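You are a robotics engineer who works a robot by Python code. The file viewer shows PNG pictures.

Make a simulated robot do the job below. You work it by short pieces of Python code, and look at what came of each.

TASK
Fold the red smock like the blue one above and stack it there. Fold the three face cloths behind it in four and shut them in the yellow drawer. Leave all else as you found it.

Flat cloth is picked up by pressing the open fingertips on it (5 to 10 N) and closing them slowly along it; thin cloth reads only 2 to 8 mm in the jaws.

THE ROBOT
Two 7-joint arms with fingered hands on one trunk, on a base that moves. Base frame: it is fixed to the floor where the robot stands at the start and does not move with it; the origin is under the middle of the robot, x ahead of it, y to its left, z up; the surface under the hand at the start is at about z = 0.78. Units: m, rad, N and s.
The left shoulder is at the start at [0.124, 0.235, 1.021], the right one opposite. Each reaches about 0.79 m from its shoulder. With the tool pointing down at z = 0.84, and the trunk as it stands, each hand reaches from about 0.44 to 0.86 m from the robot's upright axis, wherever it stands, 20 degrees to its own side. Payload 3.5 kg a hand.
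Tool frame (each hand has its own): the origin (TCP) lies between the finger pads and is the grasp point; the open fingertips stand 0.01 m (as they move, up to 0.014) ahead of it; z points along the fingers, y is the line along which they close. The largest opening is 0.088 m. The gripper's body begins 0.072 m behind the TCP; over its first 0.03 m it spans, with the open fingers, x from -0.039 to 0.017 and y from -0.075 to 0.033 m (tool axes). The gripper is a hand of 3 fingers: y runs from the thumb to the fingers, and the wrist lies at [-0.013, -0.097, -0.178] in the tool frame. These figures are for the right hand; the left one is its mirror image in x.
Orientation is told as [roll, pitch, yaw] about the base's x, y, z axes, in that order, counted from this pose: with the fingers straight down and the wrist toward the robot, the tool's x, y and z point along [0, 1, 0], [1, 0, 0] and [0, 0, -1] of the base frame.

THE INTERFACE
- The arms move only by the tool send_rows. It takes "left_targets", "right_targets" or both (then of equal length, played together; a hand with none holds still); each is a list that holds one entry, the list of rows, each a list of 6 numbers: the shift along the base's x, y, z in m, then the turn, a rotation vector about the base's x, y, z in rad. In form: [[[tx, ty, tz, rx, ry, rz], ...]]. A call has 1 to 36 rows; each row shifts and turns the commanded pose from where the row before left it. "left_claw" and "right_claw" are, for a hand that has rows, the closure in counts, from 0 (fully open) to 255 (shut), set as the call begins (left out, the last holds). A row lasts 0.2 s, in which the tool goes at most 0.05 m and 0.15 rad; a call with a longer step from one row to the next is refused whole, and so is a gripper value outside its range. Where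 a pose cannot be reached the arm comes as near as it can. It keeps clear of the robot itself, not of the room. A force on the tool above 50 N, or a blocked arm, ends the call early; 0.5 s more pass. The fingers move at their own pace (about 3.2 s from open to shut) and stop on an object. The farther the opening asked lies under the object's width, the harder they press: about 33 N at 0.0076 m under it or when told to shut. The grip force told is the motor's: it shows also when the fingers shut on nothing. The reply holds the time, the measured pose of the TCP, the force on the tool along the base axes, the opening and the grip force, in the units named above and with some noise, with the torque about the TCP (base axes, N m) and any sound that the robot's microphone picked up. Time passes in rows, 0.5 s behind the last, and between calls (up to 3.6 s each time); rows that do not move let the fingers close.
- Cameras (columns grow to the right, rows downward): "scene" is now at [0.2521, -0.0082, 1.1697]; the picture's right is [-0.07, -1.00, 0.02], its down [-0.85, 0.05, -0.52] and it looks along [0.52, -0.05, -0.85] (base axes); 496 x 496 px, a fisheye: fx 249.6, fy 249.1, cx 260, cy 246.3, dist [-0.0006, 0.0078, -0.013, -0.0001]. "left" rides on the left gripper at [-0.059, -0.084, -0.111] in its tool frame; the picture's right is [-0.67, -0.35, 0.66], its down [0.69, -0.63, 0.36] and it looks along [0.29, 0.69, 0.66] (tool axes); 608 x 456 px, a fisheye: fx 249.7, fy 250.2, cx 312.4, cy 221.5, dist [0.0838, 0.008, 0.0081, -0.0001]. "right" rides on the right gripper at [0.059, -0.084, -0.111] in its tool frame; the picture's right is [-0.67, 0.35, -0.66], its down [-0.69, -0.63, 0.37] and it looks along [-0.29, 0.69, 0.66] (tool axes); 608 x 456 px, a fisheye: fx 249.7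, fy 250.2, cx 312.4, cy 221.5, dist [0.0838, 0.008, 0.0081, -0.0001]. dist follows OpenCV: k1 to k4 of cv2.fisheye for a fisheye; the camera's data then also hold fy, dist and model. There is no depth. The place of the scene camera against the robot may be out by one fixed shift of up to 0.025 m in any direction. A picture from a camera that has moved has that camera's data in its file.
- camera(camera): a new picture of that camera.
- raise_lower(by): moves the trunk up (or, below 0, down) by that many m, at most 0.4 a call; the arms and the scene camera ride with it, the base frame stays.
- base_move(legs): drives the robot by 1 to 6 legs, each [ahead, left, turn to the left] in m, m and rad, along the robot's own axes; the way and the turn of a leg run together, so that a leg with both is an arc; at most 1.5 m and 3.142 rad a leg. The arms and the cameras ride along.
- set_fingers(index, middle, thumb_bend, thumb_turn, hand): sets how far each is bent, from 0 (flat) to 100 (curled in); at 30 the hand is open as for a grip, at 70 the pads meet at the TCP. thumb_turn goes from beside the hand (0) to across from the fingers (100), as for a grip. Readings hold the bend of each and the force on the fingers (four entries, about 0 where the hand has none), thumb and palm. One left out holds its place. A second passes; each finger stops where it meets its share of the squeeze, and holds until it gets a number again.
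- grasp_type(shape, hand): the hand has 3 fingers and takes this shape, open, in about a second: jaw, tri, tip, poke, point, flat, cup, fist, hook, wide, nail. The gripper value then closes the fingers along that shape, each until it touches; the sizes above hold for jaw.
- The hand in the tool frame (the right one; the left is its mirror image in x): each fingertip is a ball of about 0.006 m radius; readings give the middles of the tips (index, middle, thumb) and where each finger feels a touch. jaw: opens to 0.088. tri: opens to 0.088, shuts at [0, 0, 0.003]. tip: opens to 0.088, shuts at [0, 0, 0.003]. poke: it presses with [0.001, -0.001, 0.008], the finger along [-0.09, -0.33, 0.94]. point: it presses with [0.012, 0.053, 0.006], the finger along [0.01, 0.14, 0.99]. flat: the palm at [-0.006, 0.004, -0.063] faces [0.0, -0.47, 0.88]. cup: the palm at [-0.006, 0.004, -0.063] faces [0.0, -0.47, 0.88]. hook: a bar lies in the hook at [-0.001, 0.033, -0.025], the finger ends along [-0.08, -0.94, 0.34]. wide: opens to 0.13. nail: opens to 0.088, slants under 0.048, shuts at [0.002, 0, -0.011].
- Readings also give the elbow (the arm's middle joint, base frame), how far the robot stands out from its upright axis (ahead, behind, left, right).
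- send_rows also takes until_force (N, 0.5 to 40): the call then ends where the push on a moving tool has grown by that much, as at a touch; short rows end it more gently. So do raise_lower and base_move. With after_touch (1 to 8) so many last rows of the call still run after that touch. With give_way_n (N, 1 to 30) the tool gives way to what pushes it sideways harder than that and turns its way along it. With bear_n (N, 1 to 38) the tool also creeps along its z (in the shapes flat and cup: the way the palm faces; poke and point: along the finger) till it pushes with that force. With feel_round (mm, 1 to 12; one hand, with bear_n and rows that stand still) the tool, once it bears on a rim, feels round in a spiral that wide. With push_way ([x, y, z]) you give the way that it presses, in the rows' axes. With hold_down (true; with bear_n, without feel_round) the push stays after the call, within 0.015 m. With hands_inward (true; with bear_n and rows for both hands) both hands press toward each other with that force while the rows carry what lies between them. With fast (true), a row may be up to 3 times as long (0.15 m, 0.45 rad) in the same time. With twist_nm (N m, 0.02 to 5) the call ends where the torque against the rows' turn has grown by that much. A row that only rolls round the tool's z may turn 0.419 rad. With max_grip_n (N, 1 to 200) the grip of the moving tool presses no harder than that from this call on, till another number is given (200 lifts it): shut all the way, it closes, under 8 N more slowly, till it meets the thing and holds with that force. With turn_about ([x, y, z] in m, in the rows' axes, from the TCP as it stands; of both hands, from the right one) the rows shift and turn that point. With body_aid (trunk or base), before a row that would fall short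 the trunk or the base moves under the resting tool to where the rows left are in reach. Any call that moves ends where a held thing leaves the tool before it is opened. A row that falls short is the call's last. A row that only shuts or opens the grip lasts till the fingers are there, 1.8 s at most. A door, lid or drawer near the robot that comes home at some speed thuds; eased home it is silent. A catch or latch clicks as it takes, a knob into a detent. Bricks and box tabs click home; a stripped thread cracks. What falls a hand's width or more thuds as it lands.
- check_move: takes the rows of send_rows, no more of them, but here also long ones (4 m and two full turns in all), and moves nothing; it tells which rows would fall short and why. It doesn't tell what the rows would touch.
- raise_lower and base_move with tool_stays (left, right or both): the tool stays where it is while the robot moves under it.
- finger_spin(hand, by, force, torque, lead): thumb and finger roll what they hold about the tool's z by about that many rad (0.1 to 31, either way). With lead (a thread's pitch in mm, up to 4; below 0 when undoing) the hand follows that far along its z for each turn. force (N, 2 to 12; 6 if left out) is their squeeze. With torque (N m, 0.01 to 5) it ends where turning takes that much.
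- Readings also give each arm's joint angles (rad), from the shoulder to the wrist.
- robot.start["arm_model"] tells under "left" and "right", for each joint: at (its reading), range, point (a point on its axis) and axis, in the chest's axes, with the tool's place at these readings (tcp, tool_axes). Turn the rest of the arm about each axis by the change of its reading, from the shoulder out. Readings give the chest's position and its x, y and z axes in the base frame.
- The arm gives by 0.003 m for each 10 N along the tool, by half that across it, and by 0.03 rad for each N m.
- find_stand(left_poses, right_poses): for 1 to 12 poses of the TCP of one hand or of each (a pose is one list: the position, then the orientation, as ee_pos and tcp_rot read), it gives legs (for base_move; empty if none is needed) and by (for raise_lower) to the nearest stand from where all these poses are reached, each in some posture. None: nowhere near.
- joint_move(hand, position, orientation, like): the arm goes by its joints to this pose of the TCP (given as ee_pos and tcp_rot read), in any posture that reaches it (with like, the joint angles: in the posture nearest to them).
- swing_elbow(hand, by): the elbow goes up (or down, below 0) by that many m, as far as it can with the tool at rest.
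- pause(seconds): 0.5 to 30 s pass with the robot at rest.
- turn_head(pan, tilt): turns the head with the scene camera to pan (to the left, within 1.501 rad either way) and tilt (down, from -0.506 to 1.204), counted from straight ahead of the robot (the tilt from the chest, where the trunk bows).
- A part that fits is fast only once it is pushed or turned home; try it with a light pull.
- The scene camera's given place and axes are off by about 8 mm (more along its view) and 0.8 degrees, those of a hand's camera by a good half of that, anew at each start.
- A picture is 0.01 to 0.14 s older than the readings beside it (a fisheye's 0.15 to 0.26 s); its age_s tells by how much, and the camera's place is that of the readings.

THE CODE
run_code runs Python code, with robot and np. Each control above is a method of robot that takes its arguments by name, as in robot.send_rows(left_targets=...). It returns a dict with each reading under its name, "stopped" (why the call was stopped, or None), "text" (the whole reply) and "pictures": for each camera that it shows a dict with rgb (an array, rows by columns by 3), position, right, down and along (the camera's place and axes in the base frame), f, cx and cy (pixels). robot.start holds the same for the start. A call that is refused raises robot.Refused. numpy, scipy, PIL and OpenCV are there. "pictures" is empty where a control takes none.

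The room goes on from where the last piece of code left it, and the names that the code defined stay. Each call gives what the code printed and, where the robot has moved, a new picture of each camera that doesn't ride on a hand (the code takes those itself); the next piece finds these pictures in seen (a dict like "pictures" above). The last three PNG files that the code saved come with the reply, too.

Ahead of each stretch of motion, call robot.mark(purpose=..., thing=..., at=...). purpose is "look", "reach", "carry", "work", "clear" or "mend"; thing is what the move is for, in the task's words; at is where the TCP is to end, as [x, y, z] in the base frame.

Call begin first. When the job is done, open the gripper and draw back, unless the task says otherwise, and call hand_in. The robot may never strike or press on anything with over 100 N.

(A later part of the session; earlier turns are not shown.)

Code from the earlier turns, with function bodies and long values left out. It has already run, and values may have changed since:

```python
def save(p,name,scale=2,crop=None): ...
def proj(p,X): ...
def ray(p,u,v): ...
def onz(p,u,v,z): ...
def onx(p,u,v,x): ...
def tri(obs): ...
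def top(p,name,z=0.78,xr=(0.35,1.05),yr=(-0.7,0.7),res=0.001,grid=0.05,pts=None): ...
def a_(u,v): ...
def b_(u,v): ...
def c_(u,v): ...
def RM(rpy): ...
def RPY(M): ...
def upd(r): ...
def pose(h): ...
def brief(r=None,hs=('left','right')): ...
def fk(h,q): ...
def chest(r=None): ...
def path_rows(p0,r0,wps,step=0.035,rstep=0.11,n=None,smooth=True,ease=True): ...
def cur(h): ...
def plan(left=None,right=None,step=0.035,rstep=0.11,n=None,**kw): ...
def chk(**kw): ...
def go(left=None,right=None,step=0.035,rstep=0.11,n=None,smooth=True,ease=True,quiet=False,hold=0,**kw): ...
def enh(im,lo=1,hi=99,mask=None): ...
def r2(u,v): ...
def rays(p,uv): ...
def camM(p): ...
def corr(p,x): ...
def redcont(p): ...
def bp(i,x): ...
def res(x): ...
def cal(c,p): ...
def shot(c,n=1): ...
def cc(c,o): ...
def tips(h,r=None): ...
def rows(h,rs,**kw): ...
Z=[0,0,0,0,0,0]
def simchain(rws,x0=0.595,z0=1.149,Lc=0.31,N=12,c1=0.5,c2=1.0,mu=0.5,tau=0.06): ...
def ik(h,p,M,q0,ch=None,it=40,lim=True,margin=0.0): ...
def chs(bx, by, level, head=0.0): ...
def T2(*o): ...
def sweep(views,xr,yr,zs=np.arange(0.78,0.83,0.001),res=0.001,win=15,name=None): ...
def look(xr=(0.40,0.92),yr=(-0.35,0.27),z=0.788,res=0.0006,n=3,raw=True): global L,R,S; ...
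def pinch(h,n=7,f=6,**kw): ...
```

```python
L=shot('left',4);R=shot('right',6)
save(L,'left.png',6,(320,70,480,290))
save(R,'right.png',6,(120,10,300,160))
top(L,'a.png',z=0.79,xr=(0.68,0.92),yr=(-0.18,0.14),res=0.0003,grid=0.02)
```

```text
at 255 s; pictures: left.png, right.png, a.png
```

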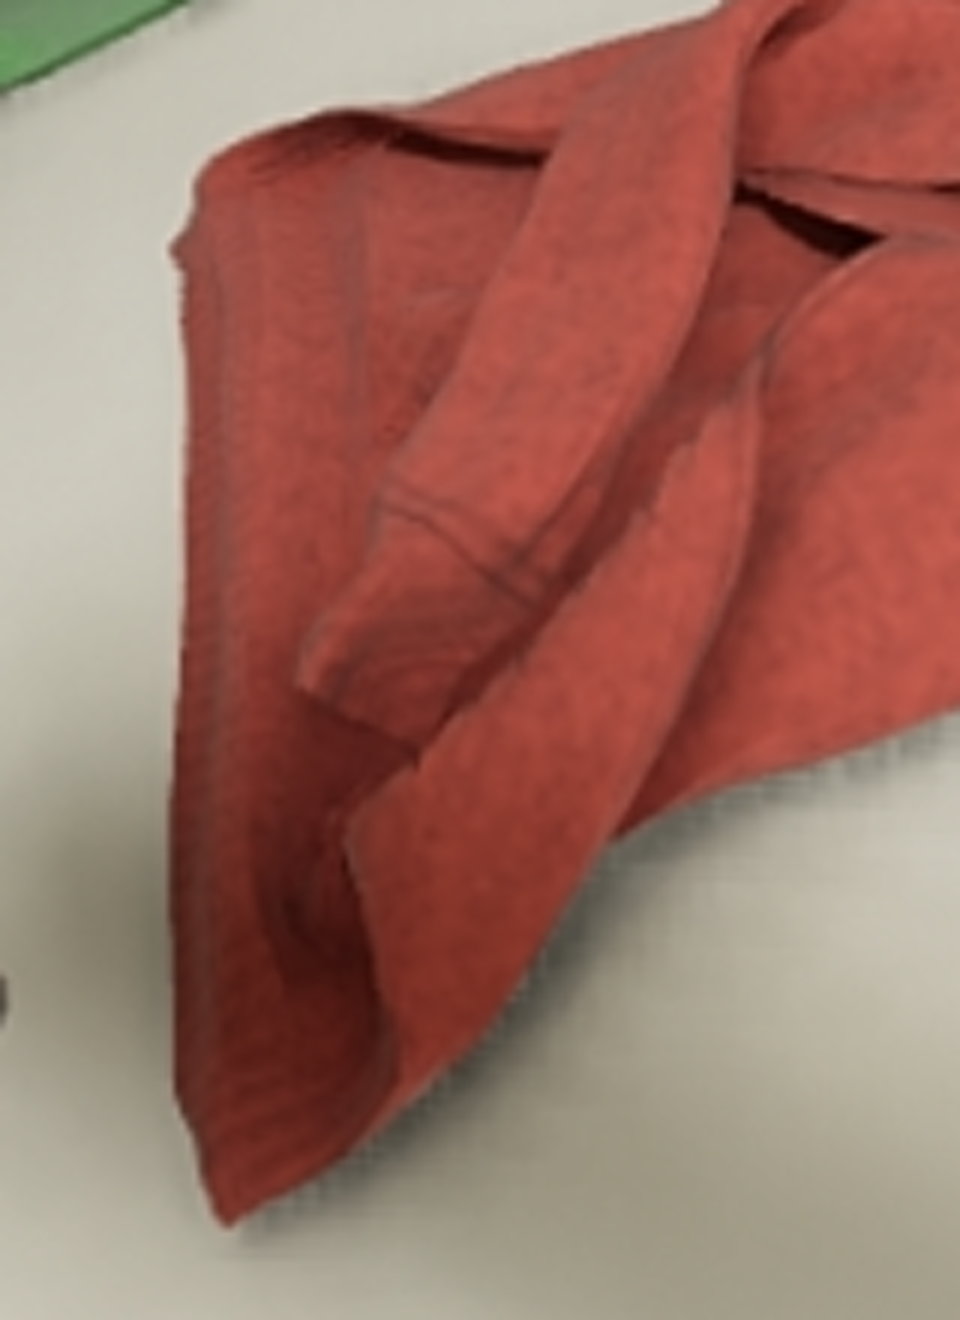

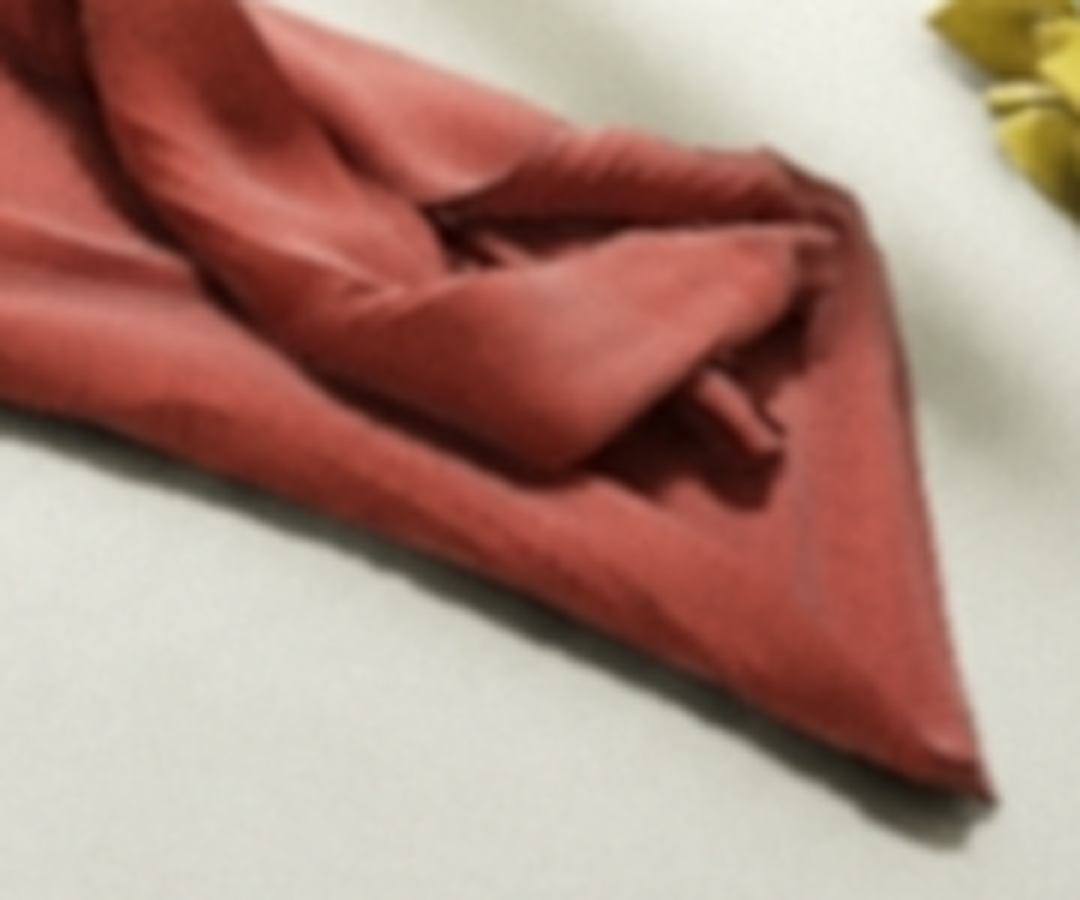

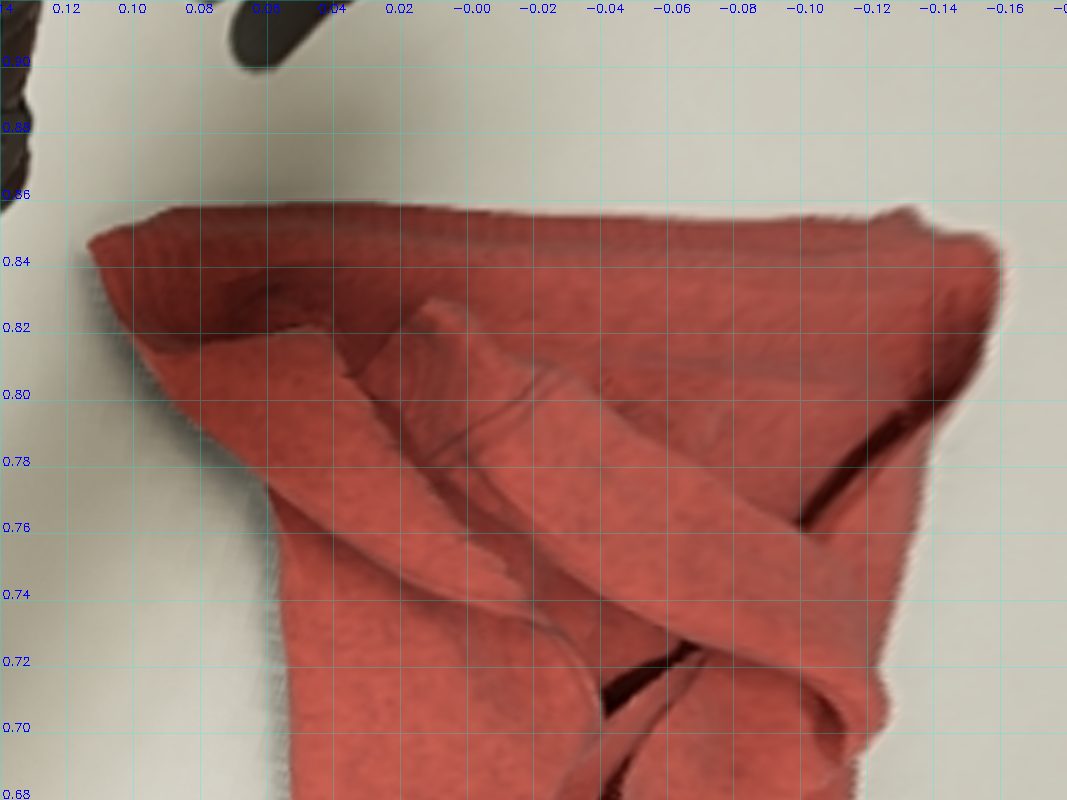

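```python
for yaw in (-1.4,-1.2,-1.0,-0.8):
    print('L',yaw)
    chk(left=[((0.838,0.10,0.83),(0,0,yaw)),((0.838,0.10,0.793),None),((0.838,0.07,0.835),None),((0.835,0.0,0.815),(0,0,yaw))])
for yaw in (1.4,1.2,1.0):
    print('R',yaw)
    chk(right=[((0.84,-0.14,0.84),(0,0,yaw)),((0.84,-0.14,0.793),None),((0.84,-0.11,0.83),None),((0.84,-0.06,0.815),(0,0,yaw))])
S=shot('scene',6)
save(S,'a.png',8,(195,150,325,240))
```

```text
L -1.4
left hand would fall short: row 9 (row 9: the arm is stretched; short by 0.027 m and 0.0 rad; the last pose is in reach with the trunk moved by -0.1 m; with body_aid the robot looks for a place from which the rows are in reach)
left fingertips at the last pose, as now bent (base frame): [[0.834, -0.024, 0.812], [0.848, -0.022, 0.811], [0.831, 0.025, 0.813]]
L -1.2
every row is in reach
left fingertips at the last pose, as now bent (base frame): [[0.839, -0.024, 0.812], [0.852, -0.019, 0.811], [0.826, 0.024, 0.813]]
L -1.0
every row is in reach
left fingertips at the last pose, as now bent (base frame): [[0.844, -0.023, 0.812], [0.856, -0.015, 0.811], [0.822, 0.021, 0.813]]
L -0.8
every row is in reach
left fingertips at the last pose, as now bent (base frame): [[0.848, -0.02, 0.812], [0.858, -0.011, 0.811], [0.818, 0.018, 0.813]]
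R 1.4
right hand would fall short: row 8, 11 (row 8: the arm is stretched; short by 0.01 m and 0.0 rad; the last pose is in reach with the trunk moved by -0.1 m; with body_aid the robot looks for a place from which the rows are in reach)
right fingertips at the last pose, as now bent (base frame): [[0.838, -0.036, 0.811], [0.853, -0.04, 0.812], [0.836, -0.082, 0.813]]
R 1.2
every row is in reach
right fingertips at the last pose, as now bent (base frame): [[0.843, -0.036, 0.811], [0.857, -0.043, 0.812], [0.831, -0.081, 0.813]]
R 1.0
every row is in reach
right fingertips at the last pose, as now bent (base frame): [[0.848, -0.038, 0.811], [0.86, -0.046, 0.812], [0.827, -0.079, 0.813]]
at 255 s; pictures: scene, a.png
```

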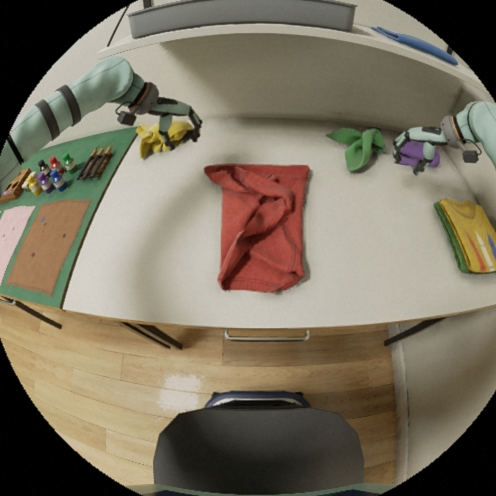

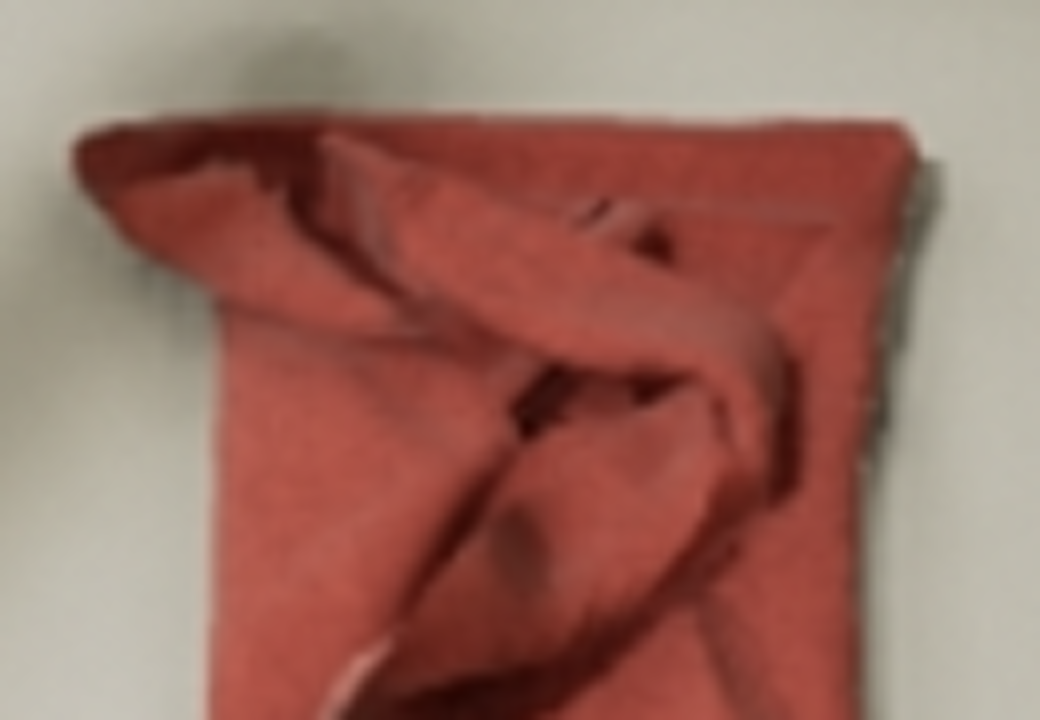

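```python
from scipy.spatial.transform import Rotation as Rot
def tilt(yaw,rx=0,ry=0):
    return tuple(RPY(Rot.from_rotvec([rx,ry,0]).as_matrix()@RM((0,0,yaw))))
for a,b in ((-0.2,0.25),(-0.2,0.1),(-0.2,0)):
    print(tilt(-1.15,a),tilt(-1.15,b))
    chk(left=[((0.836,0.097,0.83),tilt(-1.15,a)),((0.836,0.095,0.795),None),((0.836,0.085,0.818),None),((0.834,0.055,0.835),tilt(-1.15,(a+b)/2)),((0.830,0.008,0.815),tilt(-1.15,b))])
```

```text
(np.float64(-0.08261602636542698), np.float64(-0.18234704252131628), np.float64(-1.1424424018666801)) (np.float64(0.10392816599553478), np.float64(0.22778614734291658), np.float64(-1.1381012827737642))
every row is in reach
left fingertips at the last pose, as now bent (base frame): [[0.835, -0.014, 0.807], [0.848, -0.009, 0.807], [0.82, 0.031, 0.819]]
(np.float64(-0.08261602636542698), np.float64(-0.18234704252131628), np.float64(-1.1424424018666801)) (np.float64(0.04096252731202343), np.float64(0.09125092703262316), np.float64(-1.1481295067727588))
every row is in reach
left fingertips at the last pose, as now bent (base frame): [[0.835, -0.015, 0.81], [0.848, -0.009, 0.81], [0.82, 0.031, 0.815]]
(np.float64(-0.08261602636542698), np.float64(-0.18234704252131628), np.float64(-1.1424424018666801)) (np.float64(0.0), np.float64(0.0), np.float64(-1.1500000000000001))
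every row is in reach
left fingertips at the last pose, as now bent (base frame): [[0.835, -0.016, 0.812], [0.848, -0.01, 0.811], [0.82, 0.031, 0.813]]
at 255 s; pictures: scene
```

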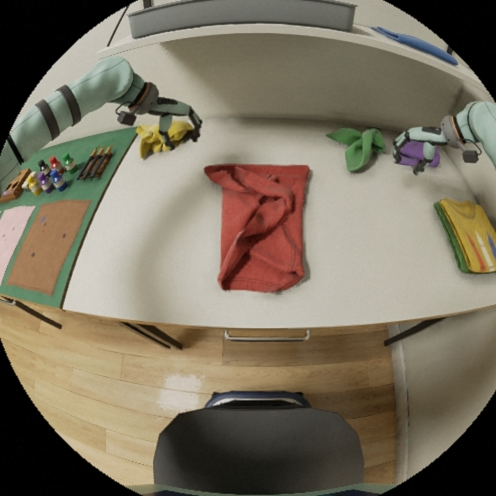

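```python
robot.mark(purpose='reach',thing='red smock, left hem corner',at=[0.836,0.096,0.796])
go(left=[((0.833,0.105,0.835),tilt(-1.15,-0.15)),((0.836,0.096,0.796),None)],step=0.025)
pinch('left')
robot.mark(purpose='work',thing='red smock, left hem corner',at=[0.830,0.008,0.817])
go(left=[((0.836,0.087,0.818),None),((0.834,0.055,0.836),tilt(-1.15,0.05)),((0.830,0.008,0.817),tilt(-1.15,0.25))],step=0.018)
look((0.48,0.98),(-0.25,0.25),0.79,0.0006,4,True)
```

```text
t 256.6 stopped None base [0.1285, -0.0112, -0.001] trunk [-0.127, 0.327]
  left [0.8365, 0.096, 0.7957] [-0.063, -0.143, -1.147] F [-0.4, -0.6, -0.3] w 0.0372 g 0.1 ff [0.1, 0.1, 0.0, 0.0, 0.0, 0.0] elb [0.533, 0.307, 0.994] q [1.552, 0.693, -1.162, 0.796, 2.41, -1.127, -0.649]
  > left joints allow a turn about the tool's z of: [0.175, -0.698]
t 261.3 stopped None base [0.1285, -0.0112, -0.001] trunk [-0.127, 0.327]
  left [0.8362, 0.0933, 0.7913] [-0.058, -0.145, -1.148] F [0.7, -0.9, 6.4] w 0.0 g 32.9 ff [0.1, 0.0, 0.0, 0.0, 0.0, 0.0] elb [0.533, 0.304, 0.991] q [1.545, 0.677, -1.157, 0.778, 2.403, -1.122, -0.663]
  > left_mean force: [0.0, -1.65, 4.89]
  > right_mean force: [1.04, 0.99, -0.37]
  > left joints allow a turn about the tool's z of: [0.175, -0.698]
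t 264.0 stopped None base [0.1285, -0.0112, -0.001] trunk [-0.127, 0.327]
  left [0.8297, 0.0091, 0.8126] [0.1, 0.234, -1.143] F [-0.4, 0.1, -2.5] w 0.0 g 32.9 ff [0.0, 0.1, 0.1, 0.0, 0.1, 0.1] elb [0.548, 0.196, 1.037] q [1.812, 0.386, -1.398, 0.616, 2.159, -1.271, -0.269]
  > left joints allow a turn about the tool's z of: [0.0, -1.745]
at 265 s; pictures: scene, a.png, left.png, right.png
```

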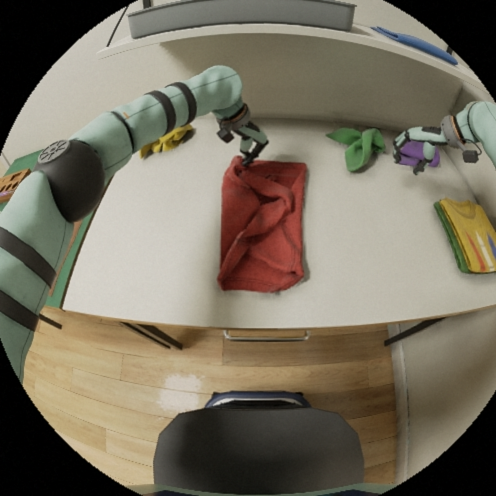

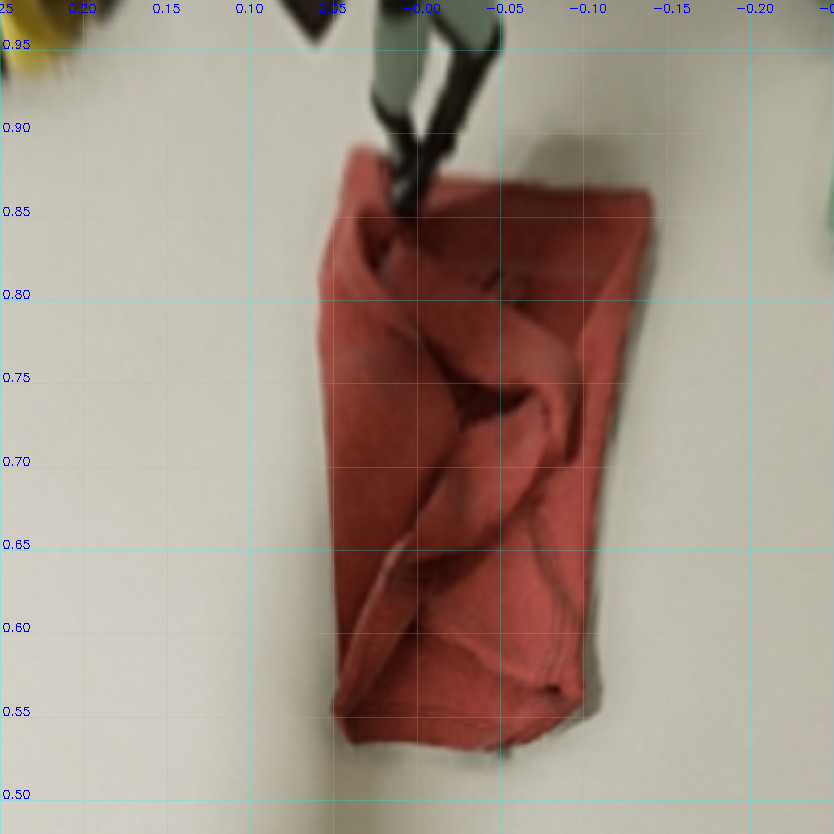

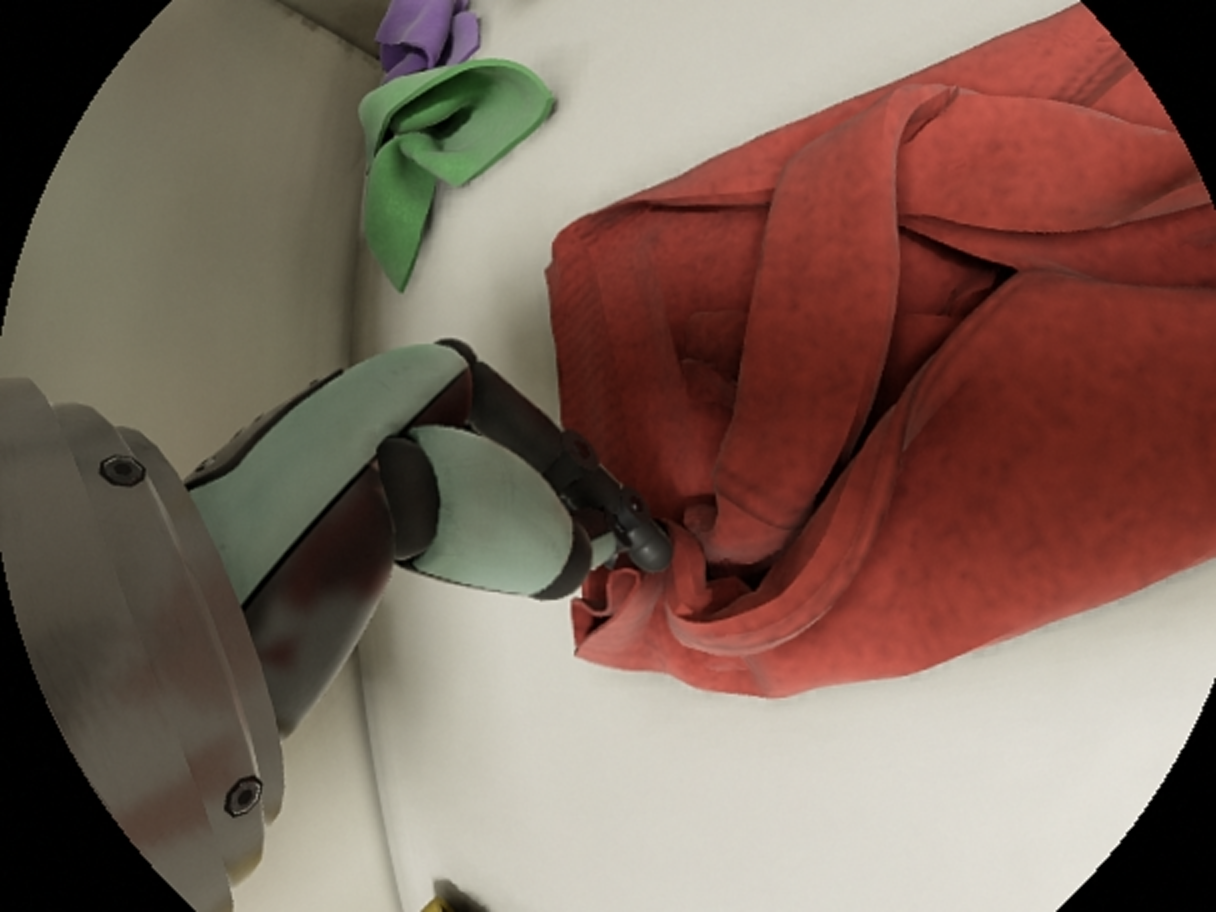

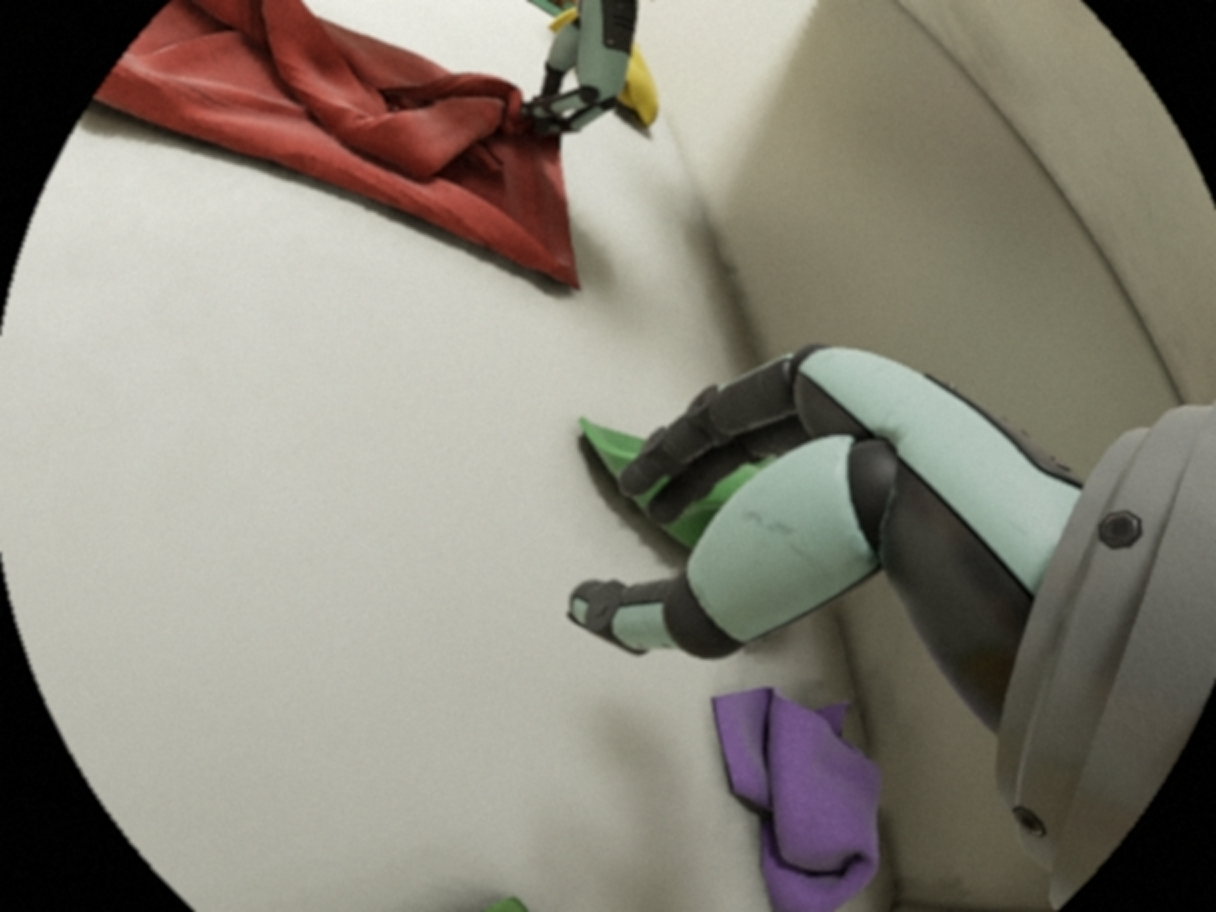

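```python
robot.mark(purpose='clear',thing='red smock, left hem corner',at=[0.74,0.19,0.90])
go(left=[((0.829,0.005,0.808),None)],step=0.01,quiet=True)
rows('left',[Z]*3,left_claw=165)
robot.mark(purpose='reach',thing='red smock, right hem corner',at=[0.84,-0.15,0.85])
go(left=[((0.829,0.0,0.85),tilt(-1.1,0.2)),((0.80,0.07,0.89),tilt(-0.9,0.0)),((0.72,0.20,0.90),(0,0,-0.6))],right=[((0.80,-0.25,0.885),(0,0,1.0)),((0.84,-0.15,0.85),tilt(1.15,0.15))],step=0.03,right_claw=150)
look((0.48,0.98),(-0.25,0.25),0.79,0.0006,4,True)
```

```text
t 271.2 stopped None base [0.1285, -0.0112, -0.001] trunk [-0.127, 0.327]
  left [0.8293, 0.0049, 0.808] [0.098, 0.234, -1.141] F [0.0, 2.0, 0.0] w 0.0132 g 0.1 ff [0.0, 0.0, 0.0, 0.0, 0.0, 0.0] elb [0.547, 0.191, 1.034] q [1.806, 0.368, -1.398, 0.597, 2.154, -1.265, -0.274]
  > left_mean force: [-0.02, 1.95, -0.07]
  > right_mean force: [0.94, -0.31, 0.59]
  > left joints allow a turn about the tool's z of: [0.0, -1.745]
t 274.6 stopped None base [0.1285, -0.0112, -0.001] trunk [-0.127, 0.327]
  left [0.7199, 0.2005, 0.9002] [0.0, 0.0, -0.597] F [-0.5, 1.7, -0.7] w 0.03 g 0.1 ff [0.1, 0.0, 0.0, 0.0, 0.1, 0.0] elb [0.428, 0.453, 1.125] q [1.873, 1.412, -1.555, 1.855, 1.834, -0.897, 0.555]
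  right [0.8392, -0.1494, 0.8503] [0.061, -0.133, 1.152] F [1.3, -1.0, -1.0] w 0.0356 g 0.0 ff [0.0, 0.1, 0.0, 0.0, 0.0, 0.1] elb [0.527, -0.323, 0.98] q [1.473, 0.614, -0.567, 0.766, 2.035, -1.538, -0.44]
  > left joints allow a turn about the tool's z of: [1.571, -2.269]
  > right joints allow a turn about the tool's z of: [2.443, -0.175]
at 275 s; pictures: scene, a.png, left.png, right.png
```

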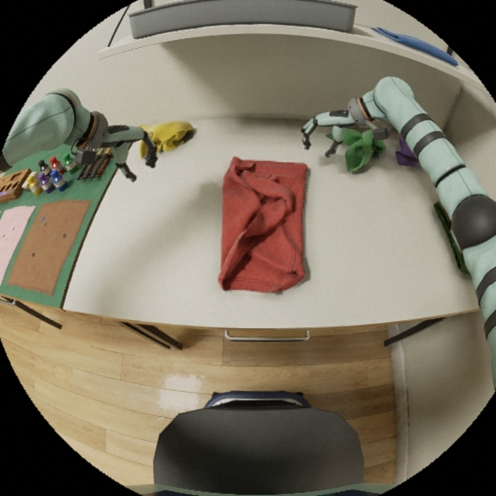

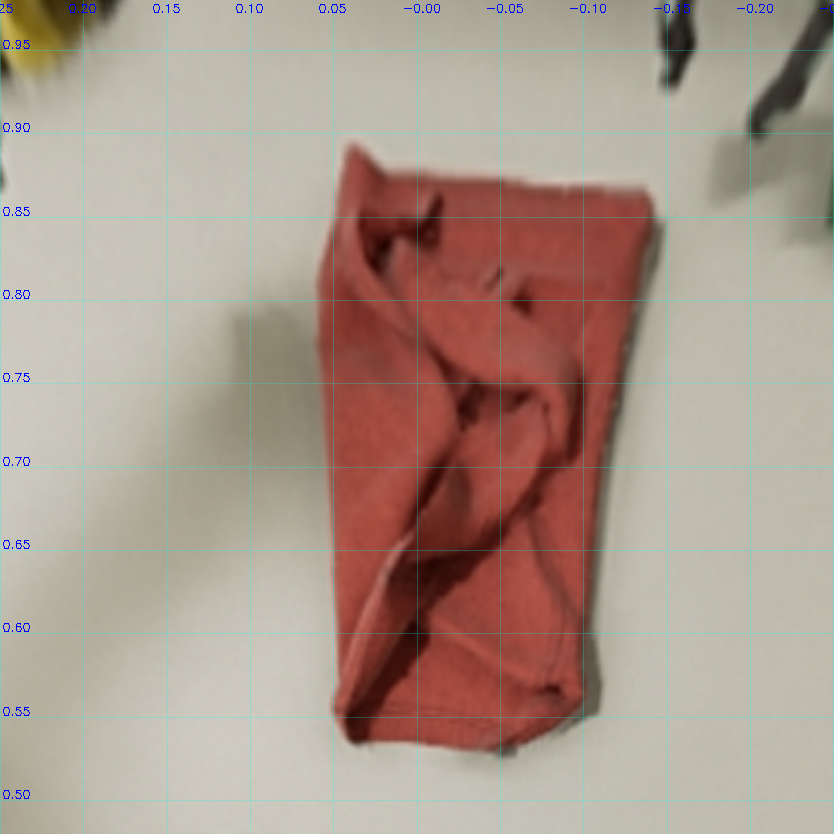

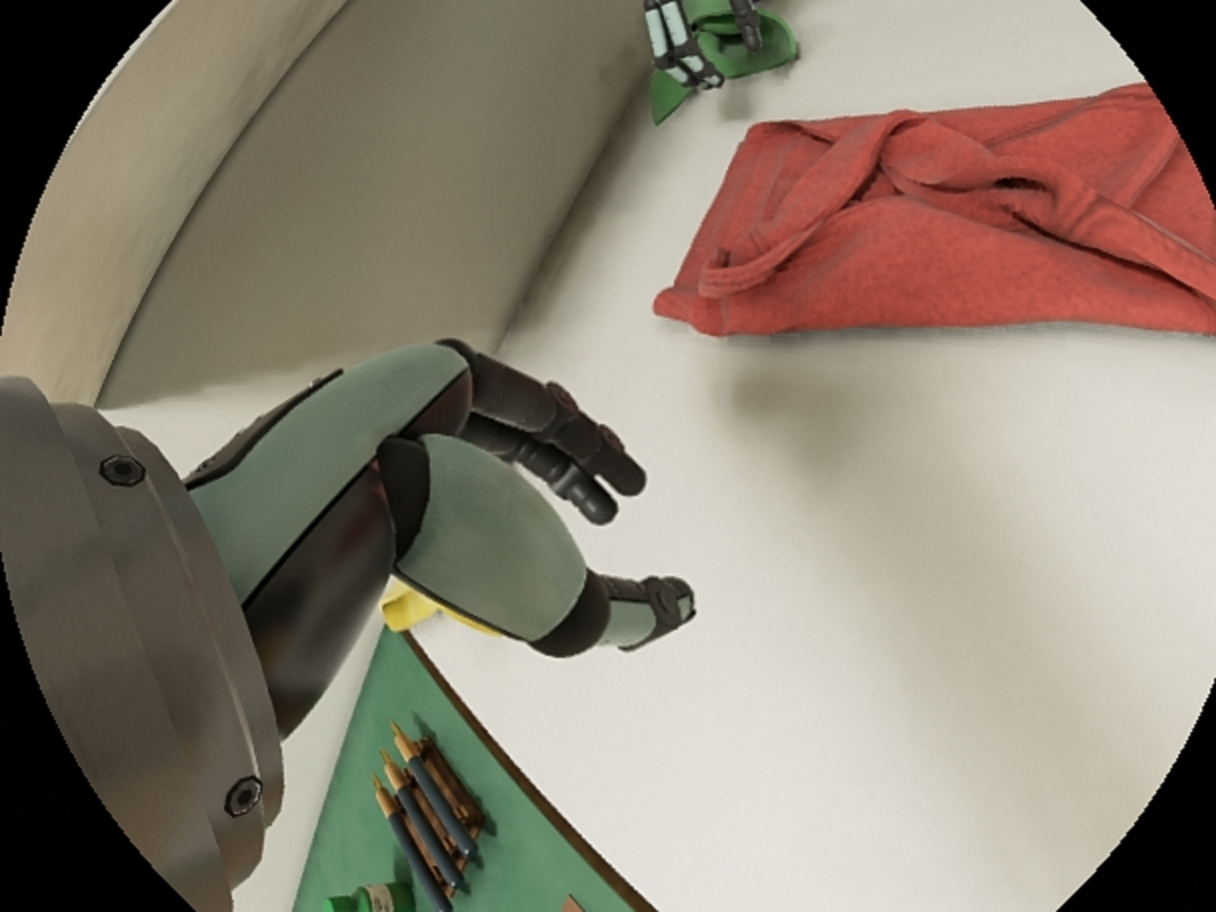

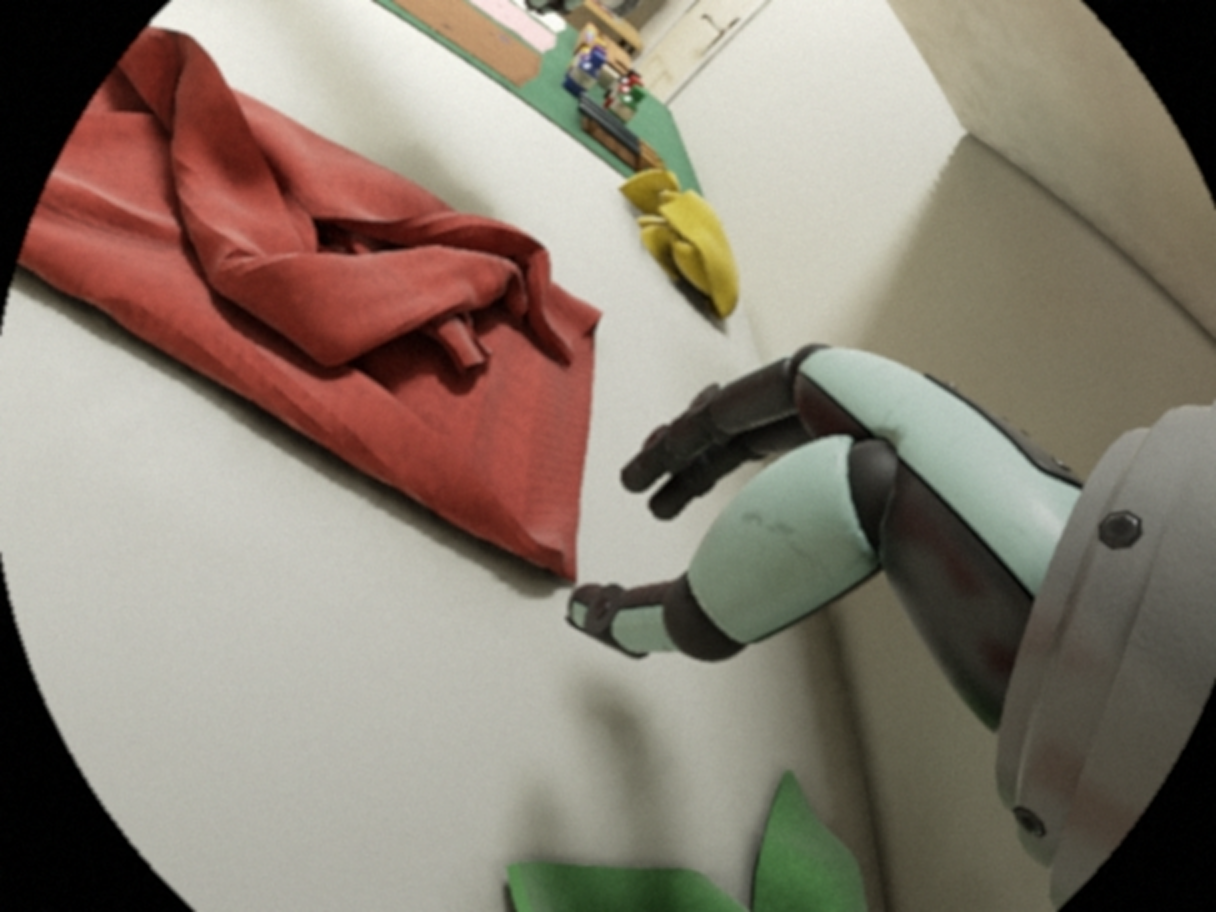

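```python
top(R,'right.png',z=0.79,xr=(0.68,0.92),yr=(-0.2,0.1),res=0.0003,grid=0.02)
print(onz(R,573/2,580/2,0.788) if True else '')
chk(right=[((0.843,-0.128,0.796),tilt(1.15,0.15)),((0.843,-0.122,0.816),None),((0.842,-0.10,0.828),tilt(1.15,-0.05)),((0.84,-0.065,0.812),tilt(1.15,-0.25))])
```

```text
[ 0.87117208 -0.14017843  0.788     ]
every row is in reach
right fingertips at the last pose, as now bent (base frame): [[0.846, -0.043, 0.803], [0.859, -0.049, 0.804], [0.83, -0.087, 0.816]]
at 275 s; pictures: scene, right.png
```

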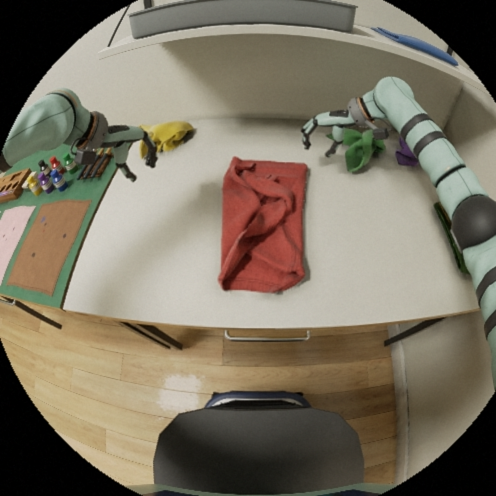

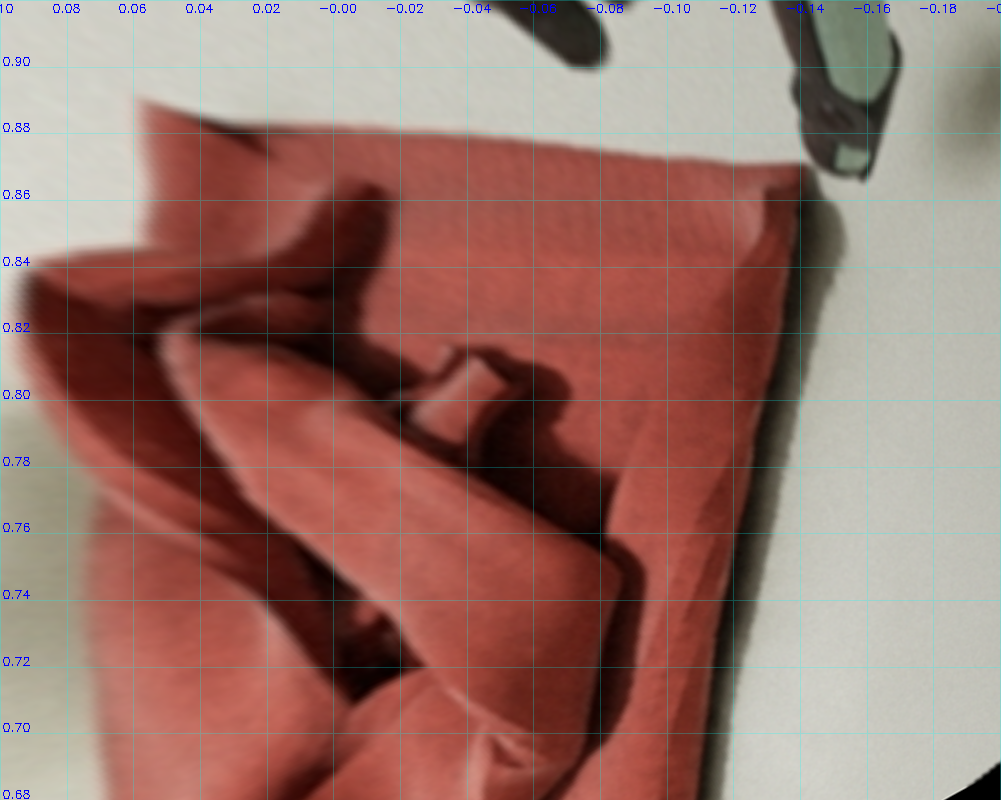

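```python
robot.mark(purpose='reach',thing='red smock, right hem corner',at=[0.847,-0.131,0.796])
go(right=[((0.846,-0.134,0.82),None),((0.847,-0.131,0.796),None)],step=0.02)
pinch('right')
robot.mark(purpose='work',thing='red smock, right hem corner',at=[0.843,-0.068,0.811])
go(right=[((0.847,-0.124,0.816),None),((0.845,-0.10,0.828),tilt(1.15,-0.05)),((0.843,-0.068,0.811),tilt(1.15,-0.25))],step=0.016)
look((0.48,0.98),(-0.25,0.25),0.79,0.0006,4,True)
```

```text
t 276.0 stopped None base [0.1285, -0.0112, -0.001] trunk [-0.127, 0.327]
  right [0.848, -0.1311, 0.796] [0.061, -0.133, 1.152] F [0.9, 0.1, 1.7] w 0.0356 g 0.1 ff [0.0, 0.0, 0.0, 0.0, 0.0, 0.0] elb [0.531, -0.289, 0.968] q [1.475, 0.492, -0.559, 0.562, 1.976, -1.443, -0.62]
  > right joints allow a turn about the tool's z of: [2.269, 0.0]
t 280.2 stopped None base [0.1285, -0.0112, -0.001] trunk [-0.127, 0.327]
  right [0.8481, -0.1301, 0.7911] [0.059, -0.133, 1.152] F [1.1, -0.6, 5.4] w 0.0 g 32.7 ff [0.1, 0.1, 0.0, 0.0, 2.7, 0.0] elb [0.532, -0.286, 0.967] q [1.477, 0.482, -0.557, 0.538, 1.97, -1.435, -0.641]
  > left_mean force: [-1.17, 1.04, -0.59]
  > right_mean force: [1.17, -0.46, 5.46]
  > right_touch: [-, -, [0.0037, -0.0095, 0.0103]]
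  > right joints allow a turn about the tool's z of: [2.269, 0.0]
t 282.2 stopped None base [0.1285, -0.0112, -0.001] trunk [-0.128, 0.327]
  right [0.8433, -0.0666, 0.8083] [-0.098, 0.223, 1.136] F [1.0, -1.2, 1.0] w 0.0 g 32.5 ff [0.0, 0.0, 0.1, 0.0, 0.0, 0.1] elb [0.541, -0.215, 1.006] q [1.674, 0.311, -0.792, 0.487, 1.703, -1.482, -0.339]
  > right joints allow a turn about the tool's z of: [1.745, 0.0]
at 282 s; pictures: scene, a.png, left.png, right.png
```

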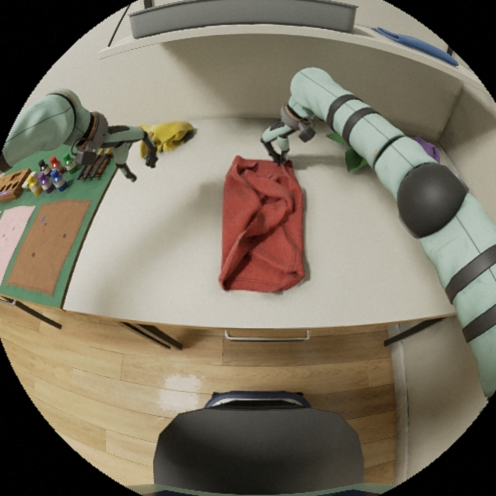

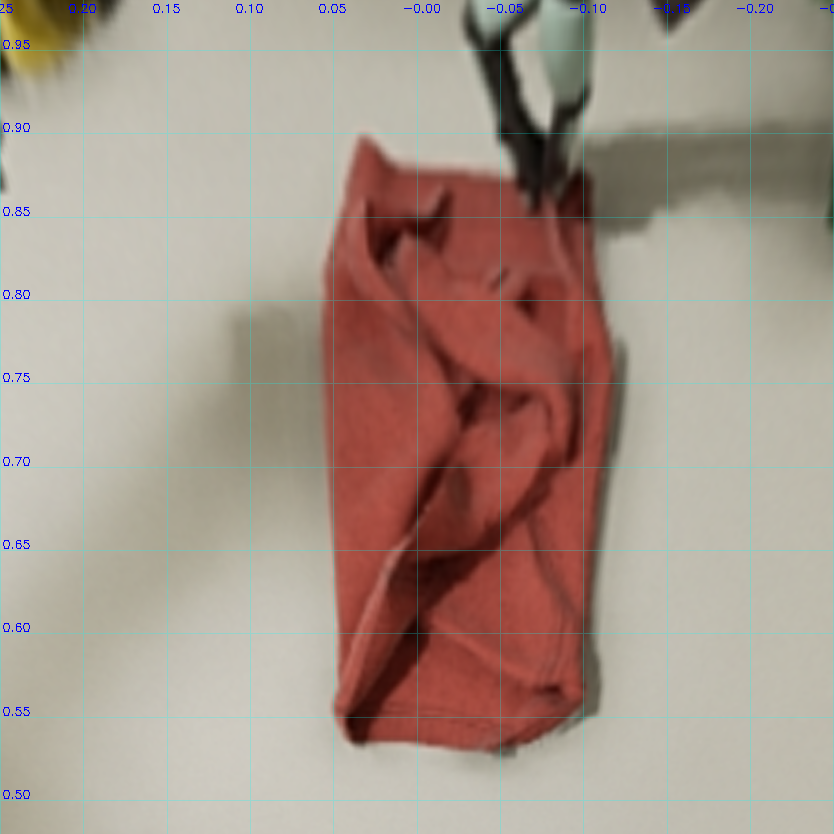

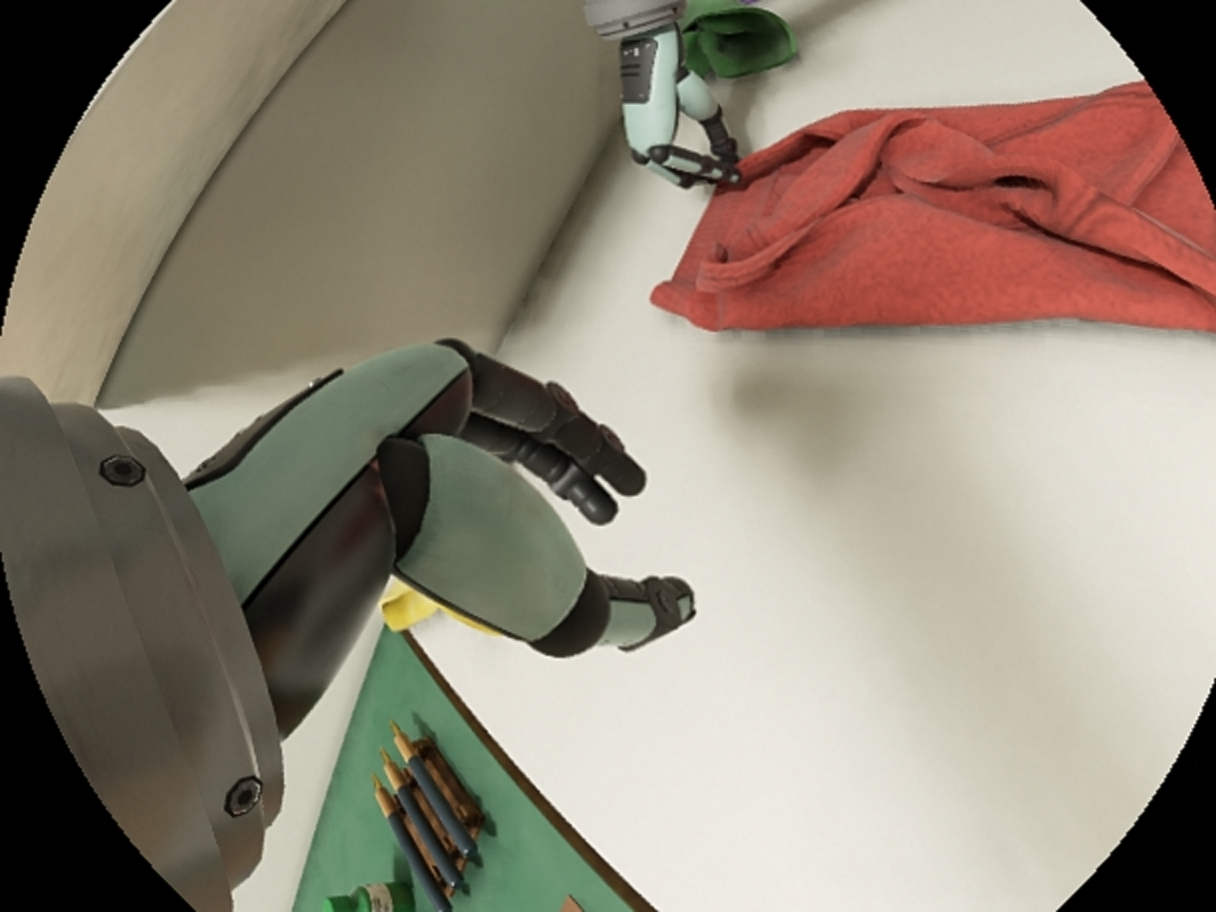

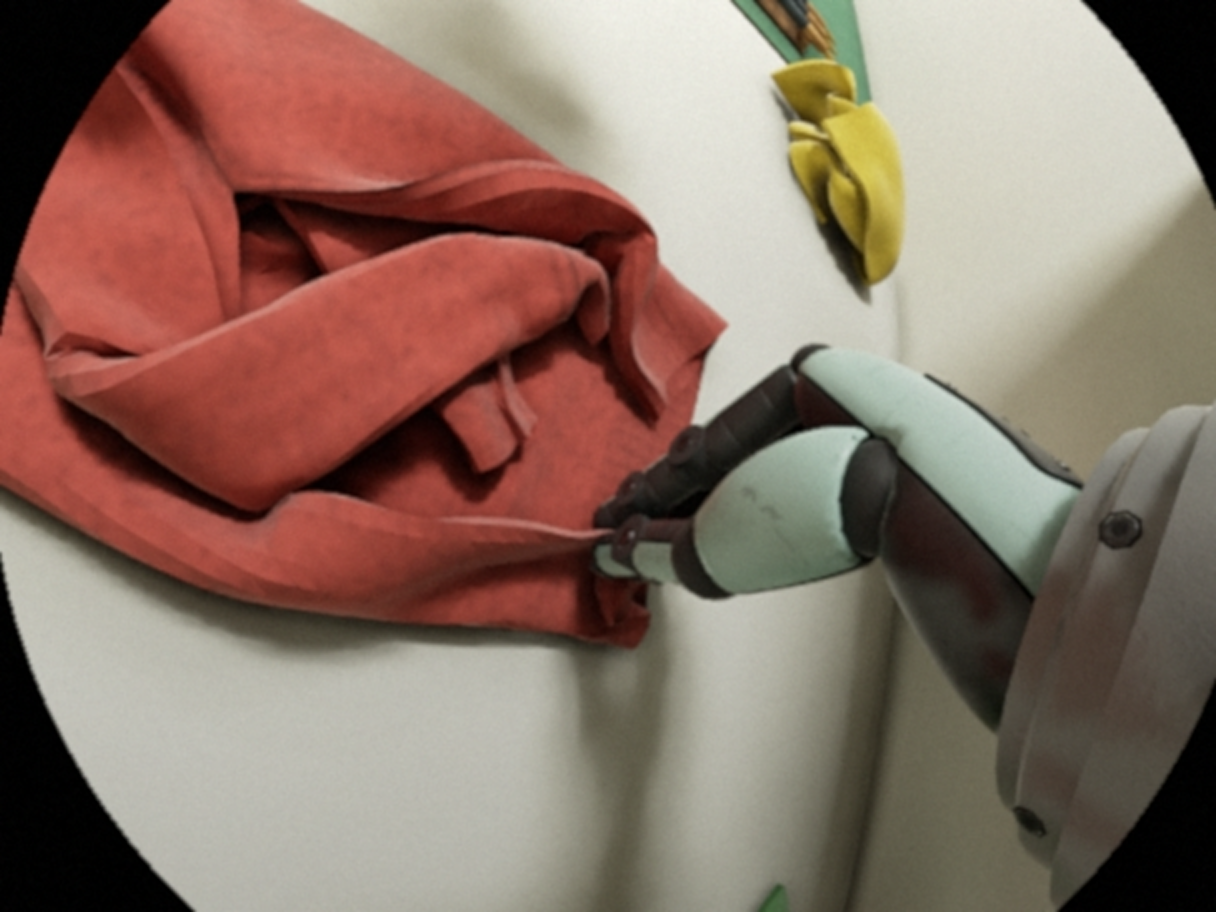

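```python
def both(lw,rw,**kw):
    return chk(left=lw,right=rw,**kw)
for yw,p0,p1 in ((0.65,-0.15,0.0),(0.65,0,0.15),(0.55,-0.1,0.1),(0.8,-0.1,0.1)):
    print(yw,p0,p1)
    lw=[((0.66,0.13,0.90),tilt(-yw,0,p0)),((0.548,0.036,0.84),tilt(-yw,0,p0)),((0.548,0.034,0.795),None),((0.60,0.034,0.875),None),((0.70,0.034,0.915),tilt(-yw,0,(p0+p1)/2)),((0.80,0.034,0.885),None),((0.868,0.034,0.825),tilt(-yw,0,p1))]
    rw=[((0.80,-0.12,0.88),tilt(1.0,0,0)),((0.561,-0.085,0.84),tilt(yw,0,p0)),((0.561,-0.082,0.795),None),((0.61,-0.082,0.875),None),((0.70,-0.082,0.91),tilt(yw,0,(p0+p1)/2)),((0.79,-0.082,0.88),None),((0.855,-0.082,0.825),tilt(yw,0,p1))]
    try: both(lw,rw,n=36)
    except Exception as e: print('ERR',e)
```

```text
0.65 -0.15 0.0
every row is in reach
left fingertips at the last pose, as now bent (base frame): [[0.882, 0.017, 0.823], [0.89, 0.028, 0.823], [0.85, 0.047, 0.822]]
right fingertips at the last pose, as now bent (base frame): [[0.852, -0.077, 0.821], [0.857, -0.092, 0.823], [0.848, -0.086, 0.822]]
0.65 0 0.15
every row is in reach
left fingertips at the last pose, as now bent (base frame): [[0.881, 0.017, 0.821], [0.889, 0.028, 0.819], [0.85, 0.047, 0.825]]
right fingertips at the last pose, as now bent (base frame): [[0.852, -0.077, 0.821], [0.857, -0.092, 0.823], [0.848, -0.086, 0.823]]
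0.55 -0.1 0.1
every row is in reach
left fingertips at the last pose, as now bent (base frame): [[0.883, 0.018, 0.821], [0.89, 0.03, 0.82], [0.849, 0.045, 0.824]]
right fingertips at the last pose, as now bent (base frame): [[0.852, -0.077, 0.821], [0.856, -0.092, 0.823], [0.847, -0.086, 0.823]]
0.8 -0.1 0.1
every row is in reach
left fingertips at the last pose, as now bent (base frame): [[0.879, 0.015, 0.821], [0.889, 0.025, 0.821], [0.852, 0.049, 0.824]]
right fingertips at the last pose, as now bent (base frame): [[0.851, -0.077, 0.821], [0.858, -0.091, 0.823], [0.848, -0.087, 0.823]]
at 282 s; pictures: scene
```

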